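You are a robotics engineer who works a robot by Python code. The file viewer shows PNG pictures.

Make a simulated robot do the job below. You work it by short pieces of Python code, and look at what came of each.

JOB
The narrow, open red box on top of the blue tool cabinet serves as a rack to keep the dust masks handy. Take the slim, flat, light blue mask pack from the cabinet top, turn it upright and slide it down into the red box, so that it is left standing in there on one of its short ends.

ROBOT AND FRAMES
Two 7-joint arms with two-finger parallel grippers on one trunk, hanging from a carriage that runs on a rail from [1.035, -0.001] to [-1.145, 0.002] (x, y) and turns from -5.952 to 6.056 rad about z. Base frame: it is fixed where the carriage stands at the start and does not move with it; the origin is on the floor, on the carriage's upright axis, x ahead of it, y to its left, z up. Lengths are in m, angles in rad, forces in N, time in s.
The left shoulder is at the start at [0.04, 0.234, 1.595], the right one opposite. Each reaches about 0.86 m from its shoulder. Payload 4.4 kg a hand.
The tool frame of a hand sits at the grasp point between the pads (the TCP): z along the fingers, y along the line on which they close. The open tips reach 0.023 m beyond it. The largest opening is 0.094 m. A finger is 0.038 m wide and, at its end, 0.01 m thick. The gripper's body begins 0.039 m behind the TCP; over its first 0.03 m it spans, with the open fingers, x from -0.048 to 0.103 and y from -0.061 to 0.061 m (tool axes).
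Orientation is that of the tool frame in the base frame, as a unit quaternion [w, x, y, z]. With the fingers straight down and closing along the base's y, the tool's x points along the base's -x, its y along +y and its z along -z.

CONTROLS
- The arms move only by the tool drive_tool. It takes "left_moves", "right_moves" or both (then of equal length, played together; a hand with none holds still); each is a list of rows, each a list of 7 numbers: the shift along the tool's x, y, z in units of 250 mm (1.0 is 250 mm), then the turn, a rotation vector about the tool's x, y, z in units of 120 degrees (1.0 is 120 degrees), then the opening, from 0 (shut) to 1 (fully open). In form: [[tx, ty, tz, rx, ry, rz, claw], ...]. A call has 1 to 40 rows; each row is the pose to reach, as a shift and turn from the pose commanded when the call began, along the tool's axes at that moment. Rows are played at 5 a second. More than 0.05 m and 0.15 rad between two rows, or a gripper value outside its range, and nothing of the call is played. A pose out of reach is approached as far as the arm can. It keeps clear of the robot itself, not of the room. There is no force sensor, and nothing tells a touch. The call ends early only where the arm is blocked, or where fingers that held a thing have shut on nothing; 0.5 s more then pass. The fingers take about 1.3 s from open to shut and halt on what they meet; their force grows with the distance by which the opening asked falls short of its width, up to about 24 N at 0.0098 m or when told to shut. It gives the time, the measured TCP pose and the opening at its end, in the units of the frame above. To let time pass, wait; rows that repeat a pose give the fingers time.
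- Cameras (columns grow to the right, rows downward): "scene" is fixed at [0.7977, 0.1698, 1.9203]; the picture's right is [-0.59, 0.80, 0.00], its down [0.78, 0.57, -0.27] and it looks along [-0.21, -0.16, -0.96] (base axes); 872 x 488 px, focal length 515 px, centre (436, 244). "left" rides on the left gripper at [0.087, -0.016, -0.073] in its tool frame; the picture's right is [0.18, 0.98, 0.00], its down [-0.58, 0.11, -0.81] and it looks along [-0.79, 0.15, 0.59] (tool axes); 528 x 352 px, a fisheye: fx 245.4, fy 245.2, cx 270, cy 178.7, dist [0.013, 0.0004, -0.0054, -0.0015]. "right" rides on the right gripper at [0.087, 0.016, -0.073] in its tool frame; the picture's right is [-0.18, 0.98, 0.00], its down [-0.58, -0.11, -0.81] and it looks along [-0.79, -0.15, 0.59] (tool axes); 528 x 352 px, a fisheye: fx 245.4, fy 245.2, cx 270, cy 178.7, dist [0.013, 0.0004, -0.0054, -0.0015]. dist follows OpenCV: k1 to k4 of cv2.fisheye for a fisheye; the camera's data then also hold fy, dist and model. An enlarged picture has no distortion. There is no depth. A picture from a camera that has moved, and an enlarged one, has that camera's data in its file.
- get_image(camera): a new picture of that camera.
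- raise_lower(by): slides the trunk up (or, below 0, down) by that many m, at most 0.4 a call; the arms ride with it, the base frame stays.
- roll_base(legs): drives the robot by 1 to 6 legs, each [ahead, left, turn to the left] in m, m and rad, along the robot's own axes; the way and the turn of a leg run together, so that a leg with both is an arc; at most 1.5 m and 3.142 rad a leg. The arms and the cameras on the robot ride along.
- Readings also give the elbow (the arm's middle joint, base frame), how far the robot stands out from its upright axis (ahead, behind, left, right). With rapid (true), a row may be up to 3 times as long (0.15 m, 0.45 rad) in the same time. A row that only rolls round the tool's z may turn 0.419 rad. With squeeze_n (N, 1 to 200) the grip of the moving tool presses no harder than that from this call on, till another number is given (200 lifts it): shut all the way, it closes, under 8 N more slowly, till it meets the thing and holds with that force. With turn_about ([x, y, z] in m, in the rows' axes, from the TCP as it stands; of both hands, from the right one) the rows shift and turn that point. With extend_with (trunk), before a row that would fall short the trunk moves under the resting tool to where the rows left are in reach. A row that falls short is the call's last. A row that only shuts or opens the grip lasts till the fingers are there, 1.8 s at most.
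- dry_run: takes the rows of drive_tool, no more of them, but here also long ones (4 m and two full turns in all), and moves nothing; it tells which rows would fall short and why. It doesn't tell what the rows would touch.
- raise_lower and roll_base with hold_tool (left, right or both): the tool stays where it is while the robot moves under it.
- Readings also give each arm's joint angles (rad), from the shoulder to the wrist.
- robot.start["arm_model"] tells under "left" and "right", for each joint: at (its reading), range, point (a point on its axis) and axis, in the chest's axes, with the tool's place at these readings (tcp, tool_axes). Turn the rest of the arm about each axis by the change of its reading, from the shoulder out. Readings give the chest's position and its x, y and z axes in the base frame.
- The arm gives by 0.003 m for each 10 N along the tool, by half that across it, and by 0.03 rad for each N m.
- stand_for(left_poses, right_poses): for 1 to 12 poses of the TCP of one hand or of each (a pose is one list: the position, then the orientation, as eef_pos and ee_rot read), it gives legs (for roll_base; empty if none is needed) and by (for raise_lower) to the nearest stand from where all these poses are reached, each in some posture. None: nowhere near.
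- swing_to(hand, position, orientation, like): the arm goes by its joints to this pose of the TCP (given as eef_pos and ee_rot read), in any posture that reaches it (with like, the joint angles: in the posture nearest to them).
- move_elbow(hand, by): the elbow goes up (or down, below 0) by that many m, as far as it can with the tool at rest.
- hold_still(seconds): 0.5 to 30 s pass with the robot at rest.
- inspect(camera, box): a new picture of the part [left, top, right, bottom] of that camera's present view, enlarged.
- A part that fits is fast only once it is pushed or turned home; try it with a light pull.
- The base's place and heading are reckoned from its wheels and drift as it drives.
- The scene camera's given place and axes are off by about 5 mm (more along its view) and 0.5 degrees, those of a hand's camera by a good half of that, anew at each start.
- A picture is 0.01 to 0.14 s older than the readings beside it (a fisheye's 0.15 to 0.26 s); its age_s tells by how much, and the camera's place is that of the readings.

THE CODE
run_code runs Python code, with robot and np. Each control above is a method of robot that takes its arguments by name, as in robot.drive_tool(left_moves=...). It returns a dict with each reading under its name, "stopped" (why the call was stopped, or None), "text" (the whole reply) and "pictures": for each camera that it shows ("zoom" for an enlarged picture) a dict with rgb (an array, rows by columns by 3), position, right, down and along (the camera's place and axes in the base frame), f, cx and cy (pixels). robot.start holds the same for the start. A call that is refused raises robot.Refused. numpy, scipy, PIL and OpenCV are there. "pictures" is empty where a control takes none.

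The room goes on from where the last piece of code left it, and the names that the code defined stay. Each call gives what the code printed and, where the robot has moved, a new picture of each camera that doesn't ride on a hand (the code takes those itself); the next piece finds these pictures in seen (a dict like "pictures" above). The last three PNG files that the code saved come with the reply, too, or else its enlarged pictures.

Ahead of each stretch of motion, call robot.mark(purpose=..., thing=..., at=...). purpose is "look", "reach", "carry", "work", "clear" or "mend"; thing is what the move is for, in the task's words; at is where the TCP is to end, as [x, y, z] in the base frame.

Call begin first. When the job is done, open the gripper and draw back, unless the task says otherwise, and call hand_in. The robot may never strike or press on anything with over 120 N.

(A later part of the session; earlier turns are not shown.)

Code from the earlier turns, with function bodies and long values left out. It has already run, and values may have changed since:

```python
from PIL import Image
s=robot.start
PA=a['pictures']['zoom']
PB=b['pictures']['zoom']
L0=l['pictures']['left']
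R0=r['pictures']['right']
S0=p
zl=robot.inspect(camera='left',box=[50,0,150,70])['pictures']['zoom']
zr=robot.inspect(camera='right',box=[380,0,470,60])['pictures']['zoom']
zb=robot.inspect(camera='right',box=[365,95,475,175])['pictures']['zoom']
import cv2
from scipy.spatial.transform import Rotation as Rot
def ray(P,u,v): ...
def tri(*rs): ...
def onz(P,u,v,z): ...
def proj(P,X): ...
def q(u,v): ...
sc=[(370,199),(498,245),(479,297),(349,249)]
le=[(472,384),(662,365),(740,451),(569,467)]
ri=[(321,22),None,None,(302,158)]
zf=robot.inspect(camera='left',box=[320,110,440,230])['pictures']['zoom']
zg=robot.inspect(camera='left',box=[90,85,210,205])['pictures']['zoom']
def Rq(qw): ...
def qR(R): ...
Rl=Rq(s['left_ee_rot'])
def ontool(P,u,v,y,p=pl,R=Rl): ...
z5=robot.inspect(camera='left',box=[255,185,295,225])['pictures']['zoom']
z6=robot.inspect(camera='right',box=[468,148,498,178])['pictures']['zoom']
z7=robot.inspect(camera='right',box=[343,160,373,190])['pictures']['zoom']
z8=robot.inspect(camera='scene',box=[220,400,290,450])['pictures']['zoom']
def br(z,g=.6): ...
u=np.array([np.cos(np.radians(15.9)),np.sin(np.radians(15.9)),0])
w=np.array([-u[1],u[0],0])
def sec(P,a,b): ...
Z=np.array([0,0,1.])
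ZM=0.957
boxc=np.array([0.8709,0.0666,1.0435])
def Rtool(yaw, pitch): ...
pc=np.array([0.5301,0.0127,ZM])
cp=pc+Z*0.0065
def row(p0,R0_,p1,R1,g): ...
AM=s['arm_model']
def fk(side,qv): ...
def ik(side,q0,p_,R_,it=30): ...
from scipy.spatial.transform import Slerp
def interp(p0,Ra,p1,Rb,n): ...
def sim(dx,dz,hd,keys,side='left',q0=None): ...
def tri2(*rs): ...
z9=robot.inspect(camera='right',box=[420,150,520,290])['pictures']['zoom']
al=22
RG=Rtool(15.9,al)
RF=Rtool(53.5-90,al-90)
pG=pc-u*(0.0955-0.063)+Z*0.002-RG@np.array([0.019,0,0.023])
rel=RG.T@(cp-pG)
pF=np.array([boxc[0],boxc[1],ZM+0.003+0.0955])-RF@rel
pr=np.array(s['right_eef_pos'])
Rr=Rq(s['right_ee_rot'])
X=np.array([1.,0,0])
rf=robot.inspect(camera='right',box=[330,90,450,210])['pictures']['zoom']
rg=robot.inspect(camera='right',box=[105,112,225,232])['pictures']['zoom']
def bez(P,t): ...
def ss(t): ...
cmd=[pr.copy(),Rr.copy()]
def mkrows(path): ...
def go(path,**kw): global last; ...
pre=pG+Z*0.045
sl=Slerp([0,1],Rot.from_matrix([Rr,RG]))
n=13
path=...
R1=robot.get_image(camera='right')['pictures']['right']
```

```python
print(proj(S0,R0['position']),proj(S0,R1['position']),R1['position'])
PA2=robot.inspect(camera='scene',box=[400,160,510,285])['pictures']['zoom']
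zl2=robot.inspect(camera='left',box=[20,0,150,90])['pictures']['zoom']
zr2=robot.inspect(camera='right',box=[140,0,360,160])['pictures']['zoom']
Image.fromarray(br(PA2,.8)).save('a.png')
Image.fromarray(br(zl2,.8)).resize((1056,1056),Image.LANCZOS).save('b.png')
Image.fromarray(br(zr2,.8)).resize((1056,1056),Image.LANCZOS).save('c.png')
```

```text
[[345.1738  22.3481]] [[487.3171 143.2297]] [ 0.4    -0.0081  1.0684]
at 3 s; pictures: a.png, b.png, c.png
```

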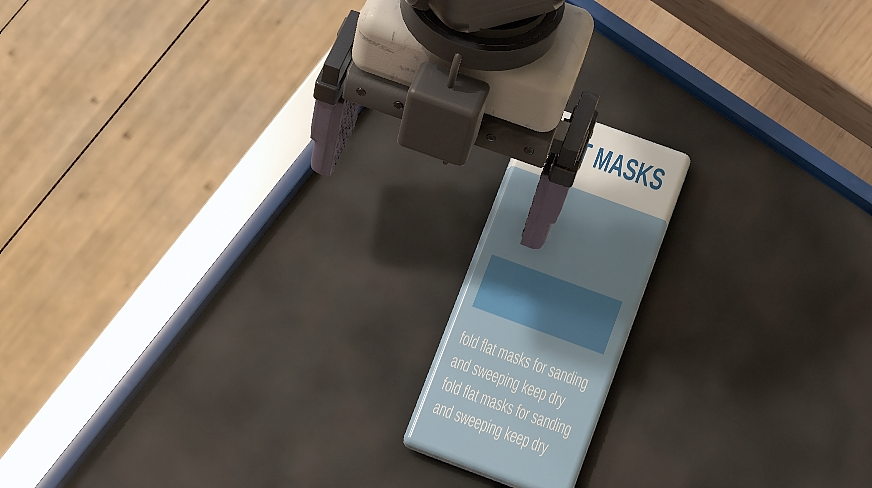

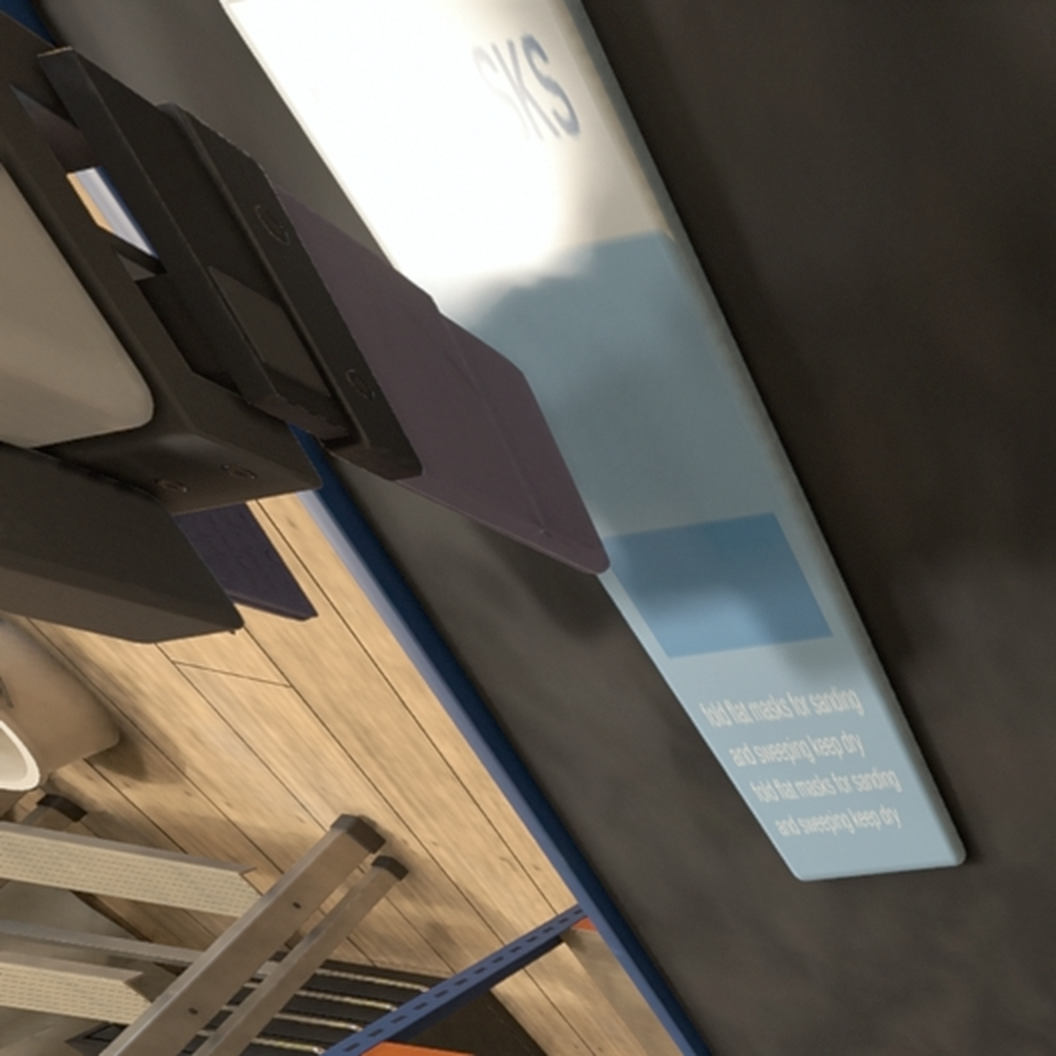

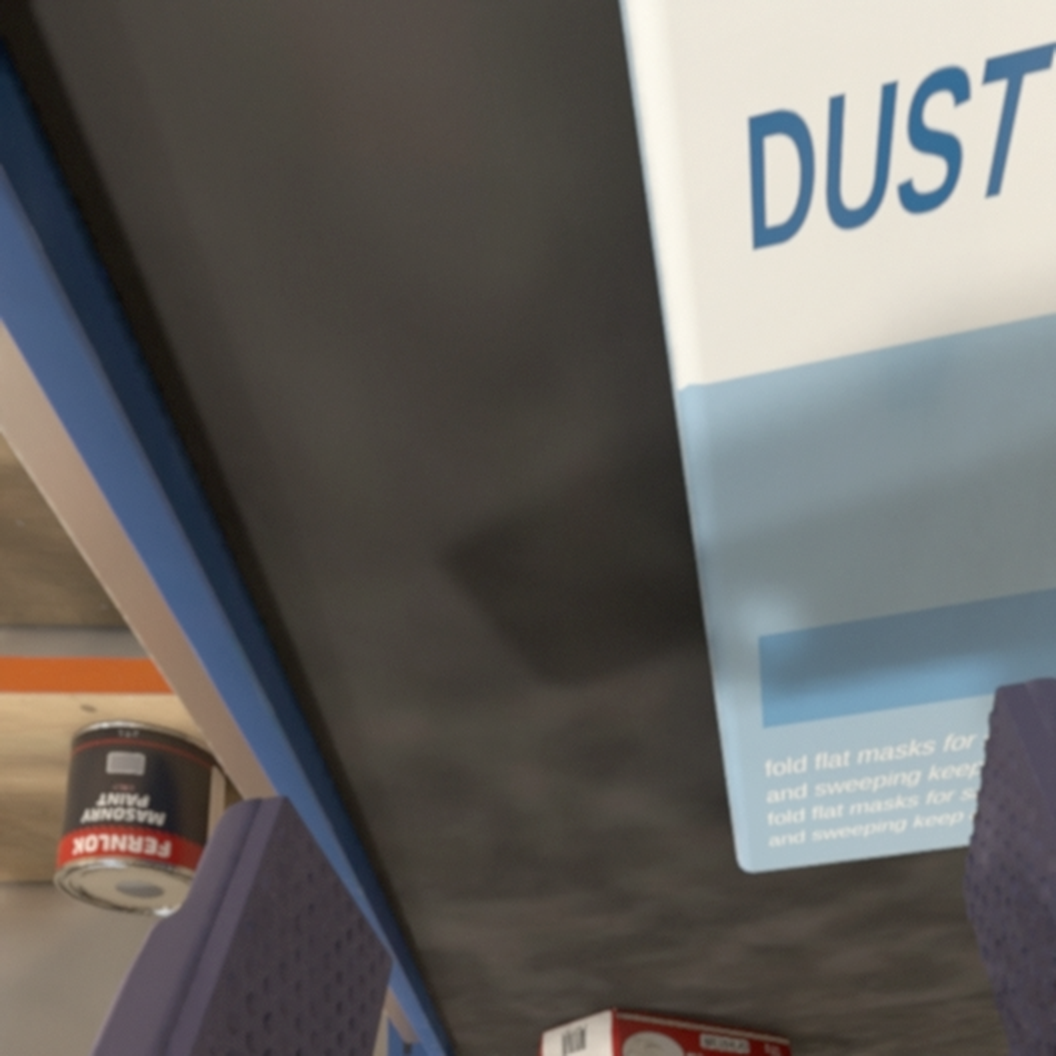

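```python
import time
def rect_in(P):
    im=P['rgb'].astype(int);m=((im[...,2]-im[...,0])>12)&(im[...,1]>85)
    n_,lab,st,ce=cv2.connectedComponentsWithStats(m.astype(np.uint8));i=1+np.argmax(st[1:,4]);return ce[i],st[i]
for i in range(3):
    o=robot.inspect(camera='scene',box=[430,175,550,305]);PA3=o['pictures']['zoom'];print(rect_in(PA3));time.sleep(0.3)
o=robot.get_image(camera='right');print(o['text']);R1=o['pictures']['right']
Image.fromarray(br(PA3,.8)).resize((1744,976),Image.LANCZOS).save('a.png')
Image.fromarray(R1['rgb']).resize((1056,704),Image.LANCZOS).save('b.png')
S1=robot.get_image(camera='scene')['pictures']['scene']
Image.fromarray(S1['rgb']).save('c.png')
for c in [(492,255),(622,301),(603,354),(472,306)]: print(onz(PA2,*c,0.969))
for c in sc: print(onz(PA,*c,0.969))
```

```text
(array([399.2719, 269.8198]), array([  274,   104,   250,   321, 36096], dtype=int32))
(array([399.1889, 269.7882]), array([  274,   104,   250,   321, 36103], dtype=int32))
(array([399.2778, 269.7946]), array([  274,   104,   250,   321, 36063], dtype=int32))
taken
[0.5172 0.043  0.969 ]
[0.4985 0.1083 0.969 ]
[0.5263 0.1161 0.969 ]
[0.5445 0.0503 0.969 ]
[ 0.5295 -0.023   0.969 ]
[0.5112 0.0424 0.969 ]
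[0.5387 0.0504 0.969 ]
[ 0.5568 -0.0159  0.969 ]
at 3 s; pictures: a.png, b.png, c.png
```

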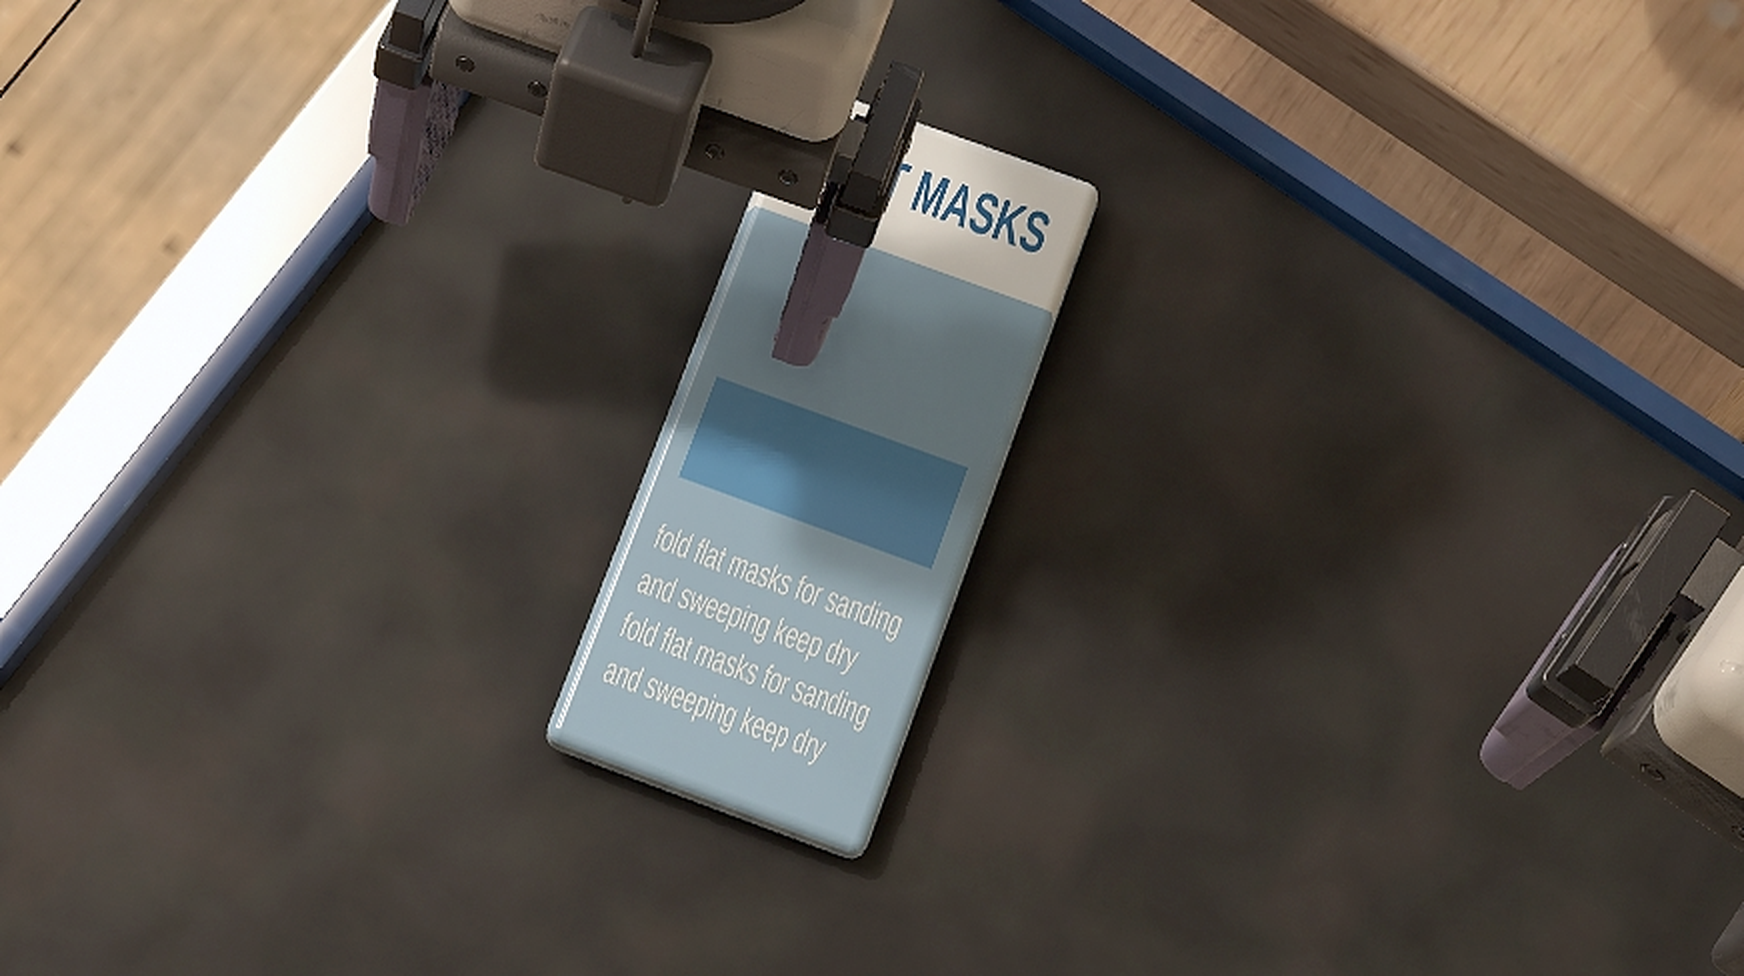

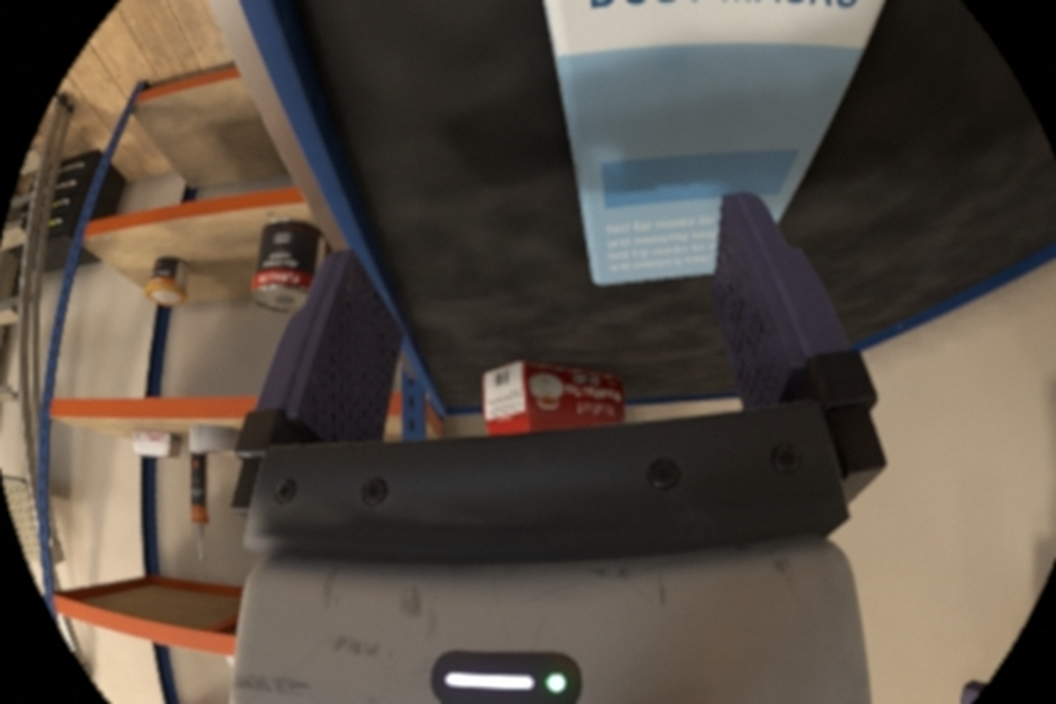

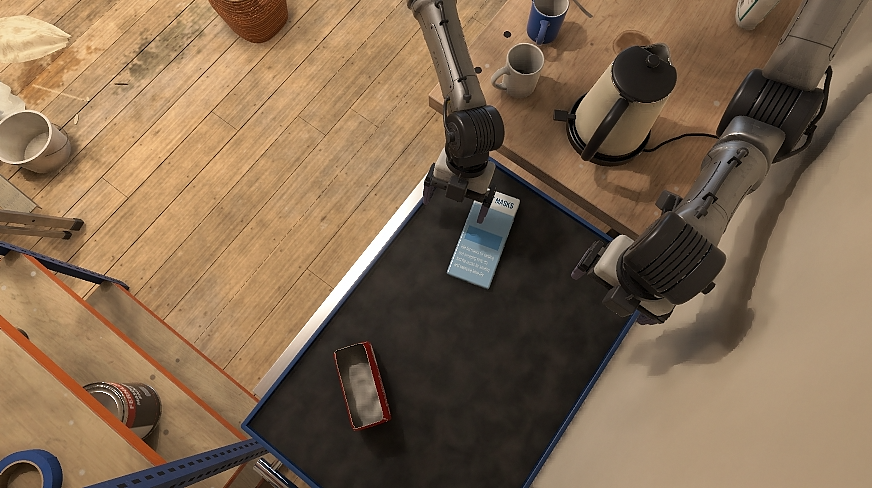

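```python
print(o.keys())
k1=robot.inspect(camera='right',box=[265,0,440,160])['pictures']['zoom']
k2=robot.inspect(camera='right',box=[205,150,325,250])['pictures']['zoom']
k3=robot.inspect(camera='scene',box=[415,170,510,228])['pictures']['zoom']
for z,n in ((k1,'a'),(k2,'b'),(k3,'c')):
    print({k:v for k,v in z.items() if k!='rgb'}, z['rgb'].shape)
    h_,w_=z['rgb'].shape[:2]
    Image.fromarray(br(z,.7)).resize((2*w_,2*h_),Image.LANCZOS).save(n+'.png')
```

```text
dict_keys(['stopped', 'text', 'taken', 'pictures'])
{'position': array([ 0.4   , -0.0078,  1.0688]), 'right': array([-0.1058,  0.9918,  0.0713]), 'down': array([ 0.2618, -0.0413,  0.9642]), 'along': array([ 0.9593,  0.1207, -0.2553]), 'f': 482.0, 'cx': 11.7, 'cy': 553.6, 'age_s': 0.235} (528, 528, 3)
{'position': array([ 0.4   , -0.0078,  1.0688]), 'right': array([-0.1058,  0.9918,  0.0713]), 'down': array([ 0.2618, -0.0413,  0.9642]), 'along': array([ 0.9593,  0.1207, -0.2553]), 'f': 1028.2, 'cx': 286.8, 'cy': 168.4, 'age_s': 0.235} (528, 528, 3)
{'position': array([0.7977, 0.1698, 1.9203]), 'right': array([-0.5939,  0.8046,  0.    ]), 'down': array([ 0.7754,  0.5723, -0.267 ]), 'along': array([-0.2148, -0.1585, -0.9637]), 'f': 4336.5, 'cx': 213.0, 'cy': 622.6, 'age_s': 0.078} (488, 872, 3)
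at 3 s; pictures: a.png, b.png, c.png
```

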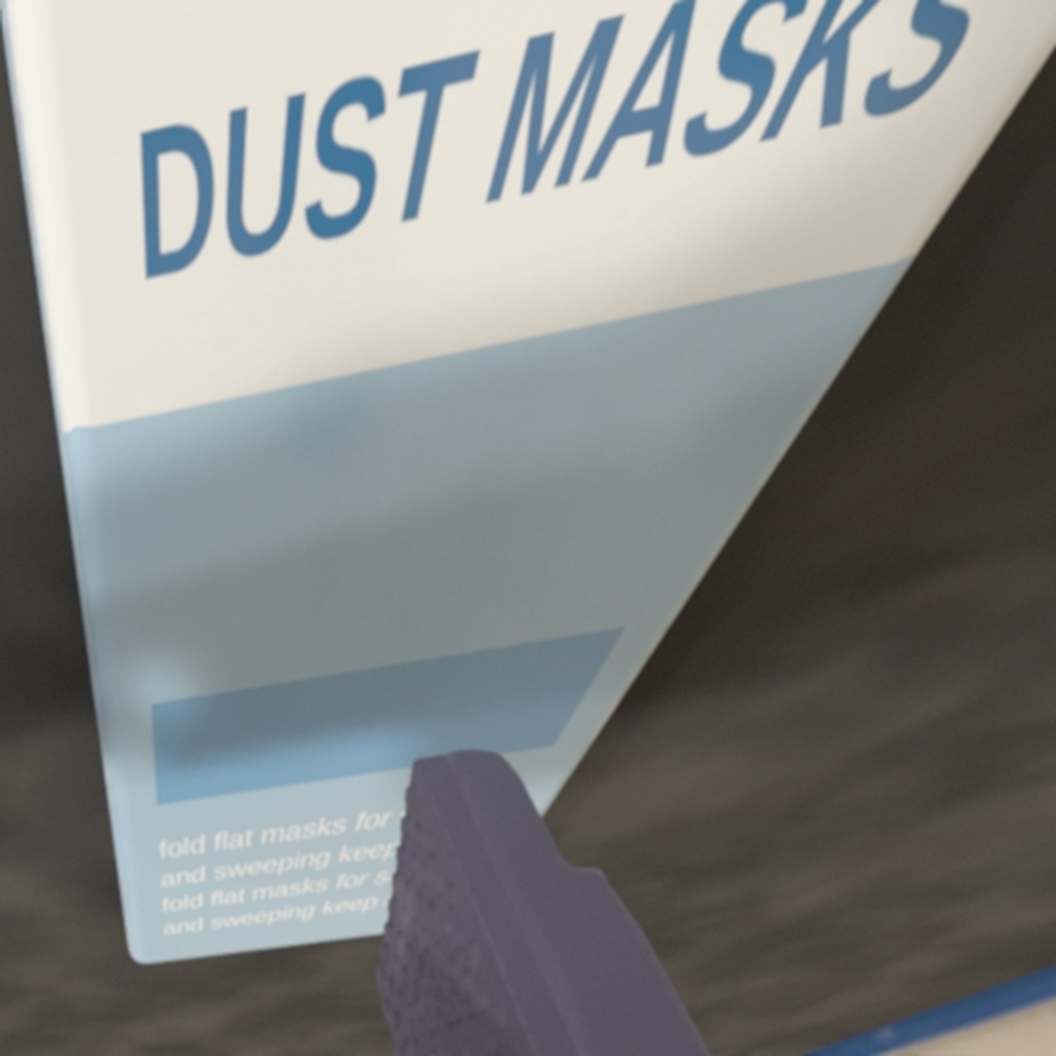

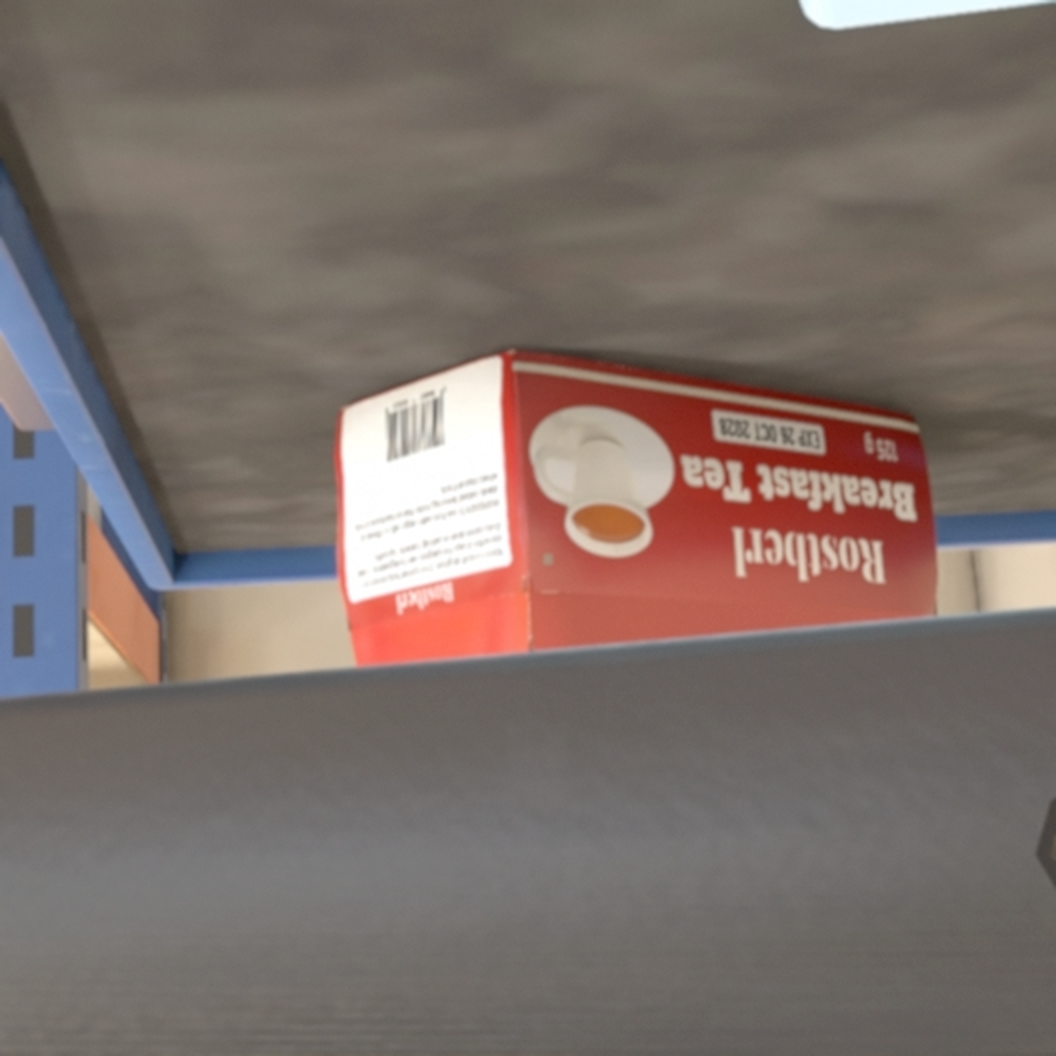

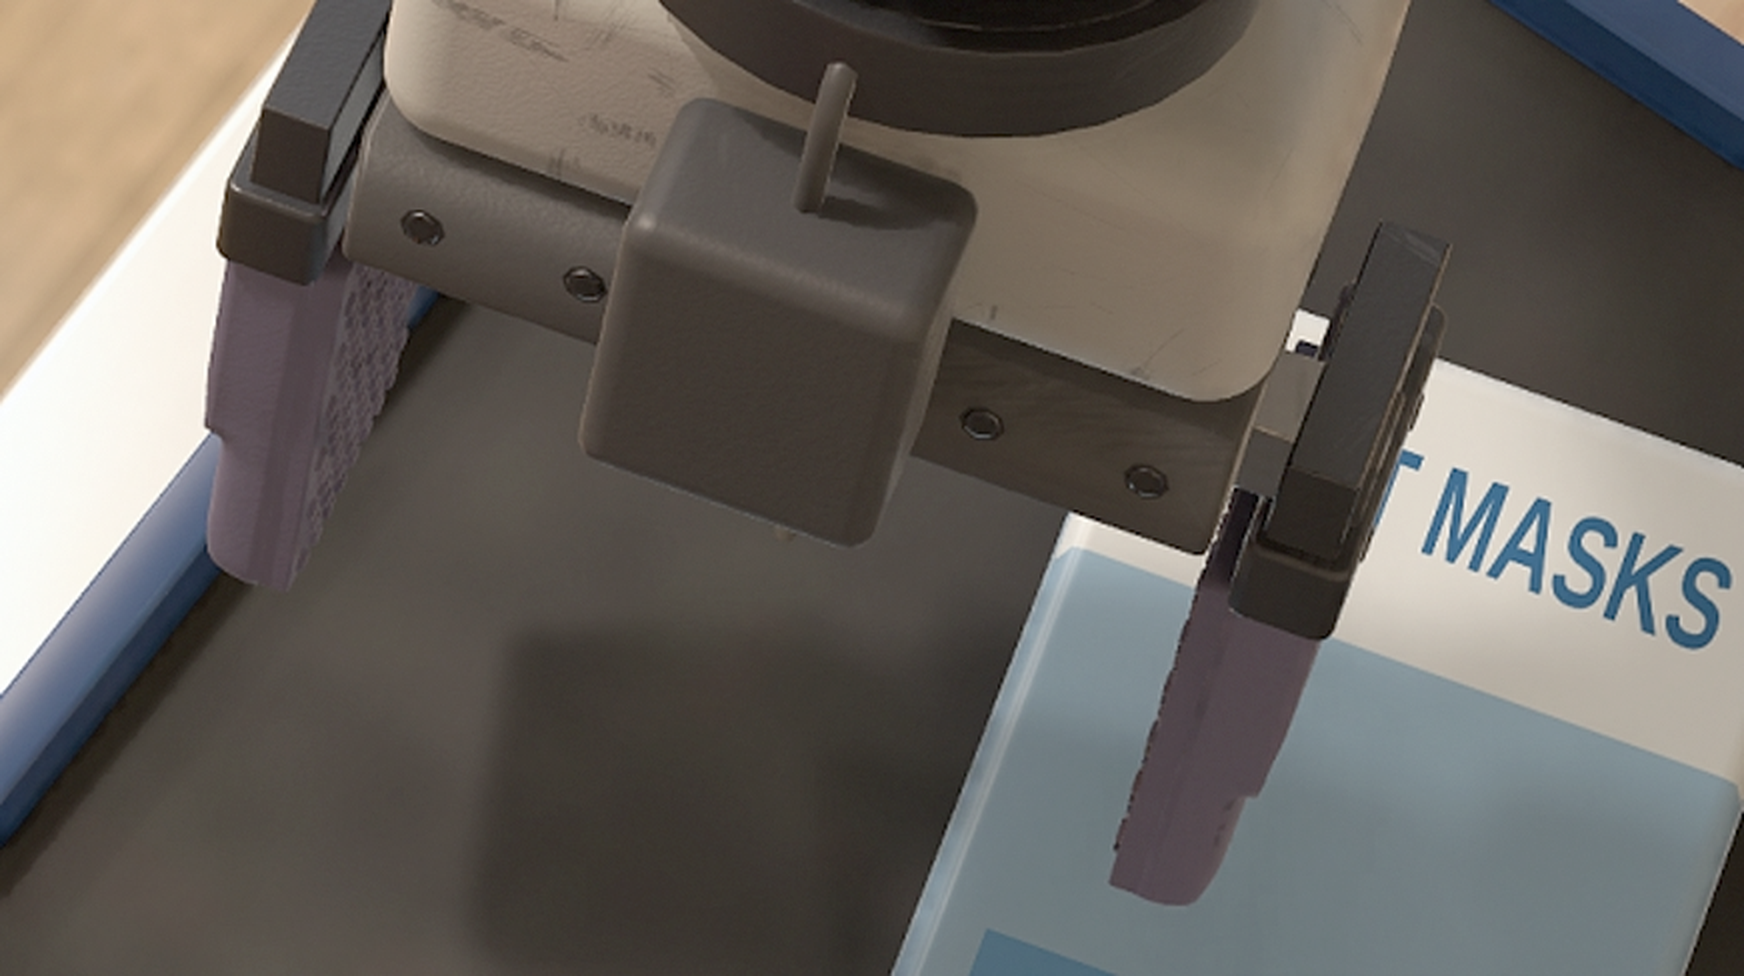

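```python
from scipy.optimize import least_squares
def axes(P):
    M=np.stack([P['right'],P['down'],P['along']],1);U,_,V=np.linalg.svd(M);return U@V
Rr0=np.array(AM['right']['tool_axes']).T;Rl0=Rl
MR=Rr.T@axes(R0);ML=Rl.T@axes(L0)
mR=np.array([0.087,0.016,-0.073]);mL=np.array([0.087,-0.016,-0.073])
def toolof(P,side='R'):
    R=axes(P)@(MR if side=='R' else ML).T
    return P['position']-R@(mR if side=='R' else mL),R
print(toolof(R0)[0],toolof(k1)[0],cmd[0],Rot.from_matrix(toolof(k1)[1]@cmd[1].T).as_rotvec())
h=lambda a,b:(a/2,b/2)
obs=[] # name, cam, pic, uv, sigma px
def O(n,c,P,uv,sg=1.): obs.append((n,c,P,np.array(uv,float),sg))
for i in range(4):
    O(f'r{i}','S',PA,sc[i]);O(f'r{i}','L',zl,q(*le[i]))
    if ri[i]:O(f'r{i}','R',zr,q(*ri[i]))
s2=[(717,377),(968,467),(932,570),(679,476)];r2=[(152,704),(625,627),(553,745),(157,804)];l2=[None,(776,513),(833,637),(669,658)]
for i in range(4):
    O(f'n{i}','S',PA3,h(*s2[i]),.7);O(f'n{i}','R',k1,h(*r2[i]),.7)
    if l2[i]:O(f'n{i}','L',zl2,h(*l2[i]))
O('M','S',k3,h(1421,551));O('M','R',k1,h(486,203))
O('K','S',k3,h(1657,636));O('K','R',k1,h(842,124))
O('A','S',k3,h(1543,595));O('A','R',k1,h(663,163))
for n_,a_,b_ in [('b2',(514,377),(669,462)),('b3',(391,417),(517,523))]:
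    O(n_,'S',PB,a_,3);O(n_,'R',zb,q(*b_),2)
O('flb','L',z5,(231,237),2);O('flb','R',z6,(216,255),2);O('flt','L',z5,(232,262),2);O('flt','R',z6,(237,278),2)
O('frb','R',z7,(261,264),4);O('frb','S',z8,(380,247),4);O('frb','R',k2,h(176,552),2)
O('frt','R',z7,(254,291),2);O('frt','S',z8,(348,250),3);O('frt','R',k2,h(174,584),2)
# finger corners: side, sx, sy, cam, pic, uv, tool pic
fo=[('R',1,-1,'R',rg,(344,94),R0),('R',-1,-1,'R',rg,(445,252),R0),('R',1,1,'R',rf,(646-528,107),R0),('R',-1,1,'R',rf,(619-528,283),R0),
    ('R',1,1,'R',k1,h(415,760),k1),('R',-1,1,'R',k1,h(378,980),k1),
    ('R',-1,-1,'S',k3,h(289,591),k1),('R',-1,1,'S',k3,h(1109,885),k1),
    ('L',1,1,'L',zf,(159,102),L0),('L',-1,1,'L',zf,(56,260),L0),('L',1,-1,'L',zg,(392,118),L0),('L',-1,-1,'L',zg,(426,295),L0)]
names=sorted({o_[0] for o_ in obs})
X0=np.array([tri(*[ray(o_[2],*o_[3]) for o_ in obs if o_[0]==n_])[0] for n_ in names])
ci={'S':0,'R':1,'L':2}
def fix(P,d):
    A=axes(P);Q=dict(P);Q['position']=P['position']+A@d[:3];A2=A@Rot.from_rotvec(d[3:]).as_matrix()
    Q['right'],Q['down'],Q['along']=A2.T;return Q
def res(x):
    D=x[:18].reshape(3,6);f=x[18:21];Xs=x[21:].reshape(-1,3);r_=[]
    for n_,c,P,uv,sg in obs: r_+=list((proj(fix(P,D[ci[c]]),Xs[names.index(n_)])[0]-uv)/sg)
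    for sd,sx,sy,c,P,uv,TP in fo:
        t,R=toolof(TP,sd);r_+=list((proj(fix(P,D[ci[c]]),t+R@(f*[sx,sy,1]))[0]-uv)/2.)
    r_+=list(D[0]/[.005,.005,.008,.009,.009,.009])+list((D[1:]/[.003,.003,.004,.005,.005,.005]).ravel())
    r_+=list((f-[.0188,.0478,.0228])/[.0005,.001,.0005])
    zs=np.array([Xs[names.index(n_)][2] for n_ in names if n_[0] in 'rnMKA']);r_+=list((zs-zs.mean())/.0003)
    g=lambda n_:Xs[names.index(n_)]
    r_+=[(g('flb')[2]-g('frb')[2])/.001,(g('flt')[2]-g('frt')[2])/.001]
    return np.array(r_)
sol=least_squares(res,np.r_[np.zeros(18),.0188,.0478,.0228,X0.ravel()],x_scale=0.001,loss='soft_l1')
D=sol.x[:18].reshape(3,6);print(D,sol.x[18:21],np.sqrt(np.mean(sol.fun**2)));Xs=dict(zip(names,sol.x[21:].reshape(-1,3)))
sd_=np.sqrt(np.diag(np.linalg.inv(sol.jac.T@sol.jac)))[21:].reshape(-1,3)
for n_,e in zip(names,sd_):print(n_,Xs[n_],e)
print(sol.fun.round(1))
```

```text
[ 0.5871 -0.2128  1.2778] [0.5081 0.0065 1.0333] [0.5075 0.0063 1.0324] [ 0.0026  0.0044 -0.    ]
[[ 0.0026  0.0009  0.0201  0.0009 -0.0126 -0.0162]
 [-0.0005 -0.0021  0.0021  0.0009  0.0027 -0.0061]
 [ 0.0036 -0.002   0.0046 -0.003  -0.0139 -0.0134]] [0.0178 0.0461 0.0227] 4.482882502045519
A [0.4538 0.0599 0.9702] [0.0006 0.0005 0.0006]
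K [0.45   0.0732 0.9703] [0.0007 0.0006 0.0006]
M [0.4578 0.0459 0.9702] [0.0006 0.0005 0.0006]
b2 [0.8856 0.127  1.0407] [0.0019 0.0014 0.0019]
b3 [0.9246 0.0993 1.0413] [0.002  0.0015 0.0022]
flb [1.0445 0.3817 0.9587] [0.0035 0.0022 0.0019]
flt [1.0451 0.3823 0.9682] [0.0034 0.0022 0.0019]
frb [ 1.0443 -0.0541  0.9592] [0.0024 0.0015 0.0019]
frt [ 1.0457 -0.0564  0.9687] [0.0023 0.0013 0.0018]
n0 [0.5248 0.0322 0.9702] [0.0006 0.0004 0.0006]
n1 [0.5059 0.0965 0.9706] [0.0006 0.0006 0.0006]
n2 [0.5333 0.1044 0.9704] [0.0006 0.0006 0.0006]
n3 [0.5514 0.0396 0.9704] [0.0007 0.0004 0.0006]
r0 [ 0.5341 -0.0238  0.9705] [0.0008 0.0015 0.0007]
r1 [0.5181 0.0335 0.9702] [0.0008 0.0009 0.0007]
r2 [0.5451 0.0417 0.9703] [0.0007 0.0008 0.0007]
r3 [ 0.5615 -0.0159  0.9705] [0.0008 0.0014 0.0007]
[ 15.4   2.9  -0.1  -0.   -3.6  -0.3   1.2   0.1 -13.8   1.1   0.7   0.3
 -11.5   0.7  15.1   4.8  -0.4   0.   -2.9  -0.3  -4.2  -0.8   1.    0.2
  -3.7  -0.    0.2  -0.5   1.3   0.1  -5.4  -0.2   0.4   0.    2.8  -0.6
  -5.4  -1.9   0.7  -0.2   4.1   0.3   0.3  -0.4  -0.    0.3   0.2  -0.
  -0.1   0.   -0.4  -0.3   0.4   0.2  -0.1   0.    0.1  -0.1  -0.5   0.
   0.4  -0.4  -0.3  -0.3   0.3   0.5  -0.2  -0.3   0.3   0.5  -1.1  -0.4
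   0.4   0.4  -0.2   0.    0.6  -0.8  -0.3   0.2  -1.4  -0.1  -0.6  -1.2
  -0.1  -1.2  -0.2   0.8  -1.4   1.   -0.    0.1  -0.1   1.1  31.9   0.2
  27.7   0.9   0.1   0.7   0.5  -0.1   0.2  -1.4  -0.5  -0.    0.5   0.2
   2.5   0.1  -1.4  -1.8  -0.2  -0.7   0.5   0.2   0.5  -1.2   1.2  -0.7
   1.1  -0.6  -2.8  -2.7  -1.9  -1.7  -0.2  -0.5  -0.   -0.6  -0.5   1.
   0.1   0.2   0.6  -0.4  -0.3   0.4  -0.5  -0.5]
at 3 s; pictures: none, as the robot has not moved
```

```python
for nm,P,uv in [('PA2',PA2,(492,255)),('zr2',zr2,h(760,636)),('PA3',PA3,h(717,377)),('k1',k1,h(152,704)),('k3',k3,h(989,928))]:
    print(nm,onz(P,*uv,0.970),P['age_s'],P['position'])
for nm,P,uv in [('PA2',PA2,(622,301)),('zl2',zl2,h(776,513)),('PA3',PA3,h(968,467)),('k1',k1,h(625,627))]:
    print(nm,onz(P,*uv,0.970),P['age_s'])
t,R=toolof(k1)
for sy,uv in ((-1,h(289,591)),(1,h(1109,885))):
    X_=t+R@np.array([-.0188,sy*.0475,.0228]);print(X_,onz(k3,*uv,X_[2]))
k4=robot.inspect(camera='right',box=[265,0,440,160])['pictures']['zoom']
k5=robot.inspect(camera='scene',box=[415,170,510,228])['pictures']['zoom']
print(k4['age_s'],k5['age_s'],k4['position'])
Image.fromarray(np.hstack([k1['rgb'],k4['rgb']])).save('a.png')
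Image.fromarray(np.vstack([k3['rgb'],k5['rgb']])).save('b.png')
```

```text
PA2 [0.5175 0.0431 0.97  ] 0.078 [0.7977 0.1698 1.9203]
zr2 [0.5271 0.0336 0.97  ] 0.235 [ 0.4    -0.0078  1.0688]
PA3 [0.5173 0.043  0.97  ] 0.078 [0.7977 0.1698 1.9203]
k1 [0.5272 0.0333 0.97  ] 0.235 [ 0.4    -0.0078  1.0688]
k3 [0.5171 0.0431 0.97  ] 0.078 [0.7977 0.1698 1.9203]
PA2 [0.4988 0.1083 0.97  ] 0.078
zl2 [0.5028 0.0972 0.97  ] 0.231
PA3 [0.4988 0.1087 0.97  ] 0.078
k1 [0.5091 0.1009 0.97  ] 0.235
[ 0.546  -0.032   1.0189] [ 0.5456 -0.035   1.0189]
[0.52   0.0593 1.0193] [0.5198 0.0573 1.0193]
0.235 0.078 [ 0.4    -0.0078  1.0688]
at 3 s; pictures: a.png, b.png
```

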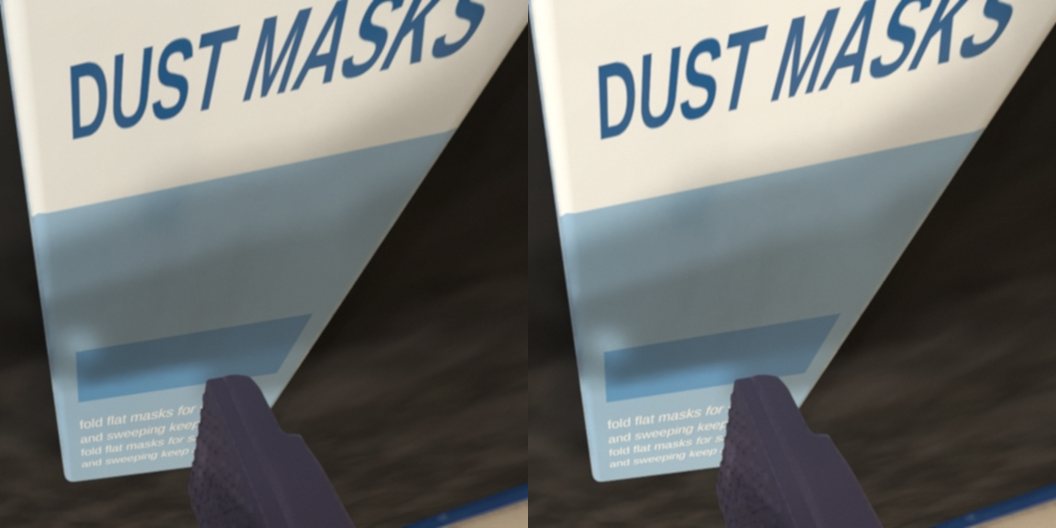

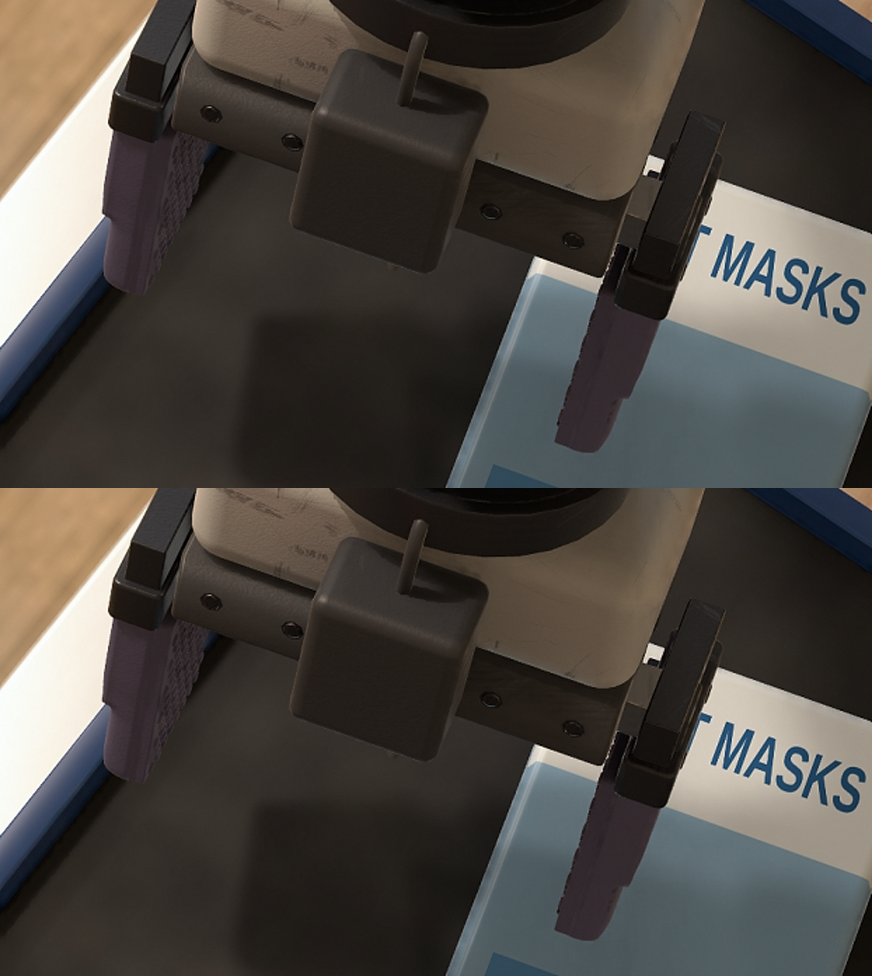

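```python
obs=[o_ for o_ in obs if not(o_[0] in ('M','K','A','n0') or (o_[0][0]=='n' and o_[1]=='S'))]
def solve():
    global names,sol,D,Xs
    names=sorted({o_[0] for o_ in obs})
    X0=np.array([tri(*[ray(o_[2],*o_[3]) for o_ in obs if o_[0]==n_])[0] for n_ in names])
    sol=least_squares(res,np.r_[np.zeros(18),.0188,.0478,.0228,X0.ravel()],x_scale=0.001,loss='soft_l1')
    D=sol.x[:18].reshape(3,6);print(D,sol.x[18:21],np.sqrt(np.mean(sol.fun**2)));Xs=dict(zip(names,sol.x[21:].reshape(-1,3)))
    sd_=np.sqrt(np.diag(np.linalg.inv(sol.jac.T@sol.jac)))[21:].reshape(-1,3)
    for n_,e in zip(names,sd_):print(n_,Xs[n_],e)
    print(sol.fun.round(1))
solve()
for i in range(4): print(onz(fix(PA3,D[0]),*h(*s2[i]),Xs['r0'][2])-Xs[f'r{i}'])
```

```text
[[-0.0009 -0.0001  0.0017 -0.0018  0.0031 -0.0012]
 [-0.0006 -0.0008 -0.0025  0.0055  0.0023 -0.004 ]
 [ 0.0021 -0.001  -0.0002 -0.0009 -0.0033 -0.0055]] [0.0185 0.0479 0.0229] 0.44173004561029067
b2 [0.8883 0.133  1.0383] [0.0016 0.0013 0.0021]
b3 [0.9274 0.1042 1.0393] [0.0018 0.0013 0.0023]
flb [1.0456 0.3873 0.9576] [0.0027 0.0015 0.0021]
flt [1.0461 0.3878 0.9673] [0.0027 0.0015 0.002 ]
frb [ 1.0452 -0.0534  0.9577] [0.0019 0.0014 0.002 ]
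frt [ 1.0465 -0.0554  0.9674] [0.0019 0.0011 0.0019]
n1 [0.5027 0.0971 0.9716] [0.0005 0.0005 0.0006]
n2 [0.53   0.1046 0.9715] [0.0005 0.0005 0.0006]
n3 [0.5482 0.0391 0.9715] [0.0006 0.0003 0.0006]
r0 [ 0.5304 -0.0199  0.9716] [0.0005 0.0005 0.0006]
r1 [0.5123 0.0453 0.9715] [0.0005 0.0006 0.0006]
r2 [0.5394 0.0531 0.9715] [0.0006 0.0006 0.0006]
r3 [ 0.5579 -0.0124  0.9716] [0.0005 0.0005 0.0006]
[-0.1 -0.2  0.4 -0.2 -0.1 -0.  -0.1  0.3 -0.1 -0.2 -0.1 -0.3  0.3  0.
  0.2  0.8 -0.3  0.2 -0.3 -0.3  0.1 -0.2 -0.5  0.7 -0.   0.2  0.2 -0.4
  0.1  0.2 -0.3 -0.  -0.2  0.   0.1 -0.1 -0.4  0.   0.3 -0.3 -0.   0.
  0.   0.  -0.1  0.   0.   0.  -1.9  0.1  0.1 -0.1  1.5  0.1 -0.4  0.
  0.1  0.   0.6  0.1 -0.1 -0.7  0.1 -0.8  0.2  0.4 -0.8  0.7  0.2 -0.1
  0.2  1.  -0.2  0.1  0.4 -0.5 -0.2  0.2  0.4 -0.8  0.6 -0.4 -0.7  1.
 -0.2 -0.   0.2 -0.2  0.3 -0.1 -0.2 -0.3 -0.6  1.1  0.5 -0.8  0.7 -0.3
 -0.  -0.2 -0.7 -1.1 -0.7  0.1  0.2  0.1 -0.2 -0.3  0.2  0.   0.   0.1
 -0.1 -0.1]
[-0.0125  0.0656  0.    ]
[-0.0128  0.0658  0.    ]
[-0.0121  0.0661  0.    ]
[-0.0126  0.0656  0.    ]
at 3 s; pictures: none, as the robot has not moved
```

```python
FS=lambda P:fix(P,D[0]);FR=lambda P:fix(P,D[1]);FL=lambda P:fix(P,D[2])
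C=[onz(FS(PA),*c,z) for c,z in [((413,47),.969),((571,100),.969),((442,447),.961),((278,387),.961)]]
print([np.linalg.norm((C[i]-C[(i+1)%4])[:2]) for i in range(4)], np.mean(C,0))
rc=np.mean([Xs[f'r{i}'] for i in range(4)],0);print('rect centre rel',(rc-np.mean(C,0))@u,(rc-np.mean(C,0))@w)
ZM=0.958
pc=np.mean(C,0)+[-0.0127,0.067,0];pc[2]=ZM
pG=pc-u*(0.095-0.052)+Z*0.002-RG@np.array([0.019,0,0.023])
off=toolof(k1)[0]-cmd[0];print(pG,off)
pre=pG+Z*0.03-off
p0=cmd[0].copy()
path=[(bez([p0,np.array([pre[0],pre[1],p0[2]]),pre],ss(t)),RG,1.0) for t in np.linspace(0,1,7)[1:]]
robot.mark(purpose='reach',thing='light blue mask pack',at=[float(x) for x in pG])
go(path)
```

```text
[np.float64(0.08471865457049435), np.float64(0.18950271067262328), np.float64(0.08541089785587962), np.float64(0.1885450335676214)] [0.5298 0.015  0.965 ]
rect centre rel 0.005405977916830526 6.063688060164489e-05
[0.4844 0.0727 0.9884] [0.0006 0.0002 0.0008]
rows 6 max step [0.022 0.   ]
time: 4.9
left_eef_pos: [0.55, 0.2912, 1.2399]
left_ee_rot: [0.0, 0.001, 1.0, 0.0]
left_grip_width: 0.094
left_joint angles: [0.506, 0.248, -0.133, 1.539, 0.311, -2.011, 0.134]
left_elbow: [0.2416, 0.3234, 1.2907]
right_eef_pos: [0.4841, 0.0718, 1.0186]
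right_ee_rot: [0.187, -0.137, 0.972, 0.026]
right_grip_width: 0.0942
right_joint angles: [0.574, -0.026, -1.244, 1.005, 0.26, -1.014, 0.86]
right_elbow: [0.2504, -0.1954, 1.2861]
right joints allow a turn about the tool's z of: [1.571, -4.712]
trunk travel left (down, up): [-0.732, 0.038]
robot x, y, heading: [0.0007, 0.0009, -0.0]
stands out: [0.597, 0.094, 0.386, 0.297]
chest position: [-0.0002, -0.0, 1.5952]
chest axes: [[1.0, 0.0, 0.0], [0.0, 1.0, 0.0], [0.0, 0.0, 1.0]]
stopped None err [ 0.0003 -0.0007  0.001 ] [-0.0018  0.0036  0.0024]
at 5 s; pictures: scene
```

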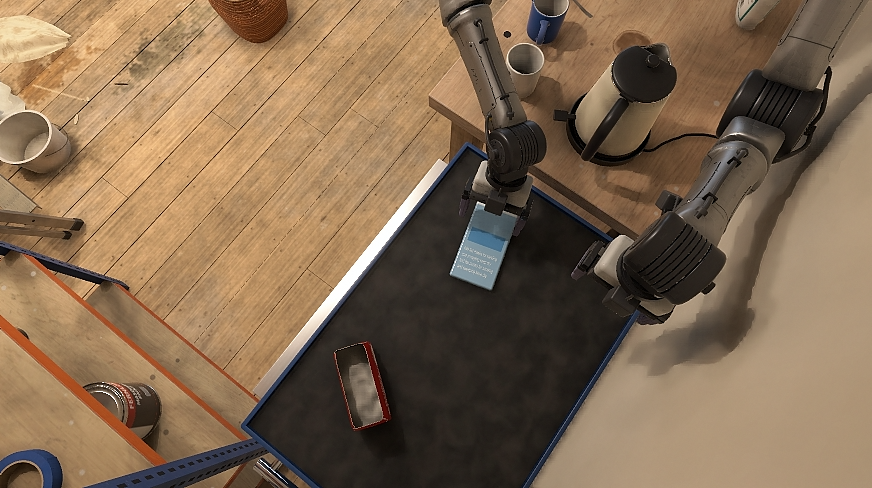

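```python
m1=robot.inspect(camera='right',box=[140,10,370,190])['pictures']['zoom']
m2=robot.inspect(camera='scene',box=[430,175,550,305])['pictures']['zoom']
m3=robot.inspect(camera='left',box=[70,0,170,70])['pictures']['zoom']
for z,n in ((m1,'a'),(m2,'b'),(m3,'c')):
    h_,w_=z['rgb'].shape[:2]
    Image.fromarray(br(z,.7)).resize((2*w_,2*h_),Image.LANCZOS).save(n+'.png')
print(toolof(m1)[0],cmd[0])
```

```text
[0.4838 0.0716 1.0178] [0.4838 0.0725 1.0176]
at 5 s; pictures: a.png, b.png, c.png
```

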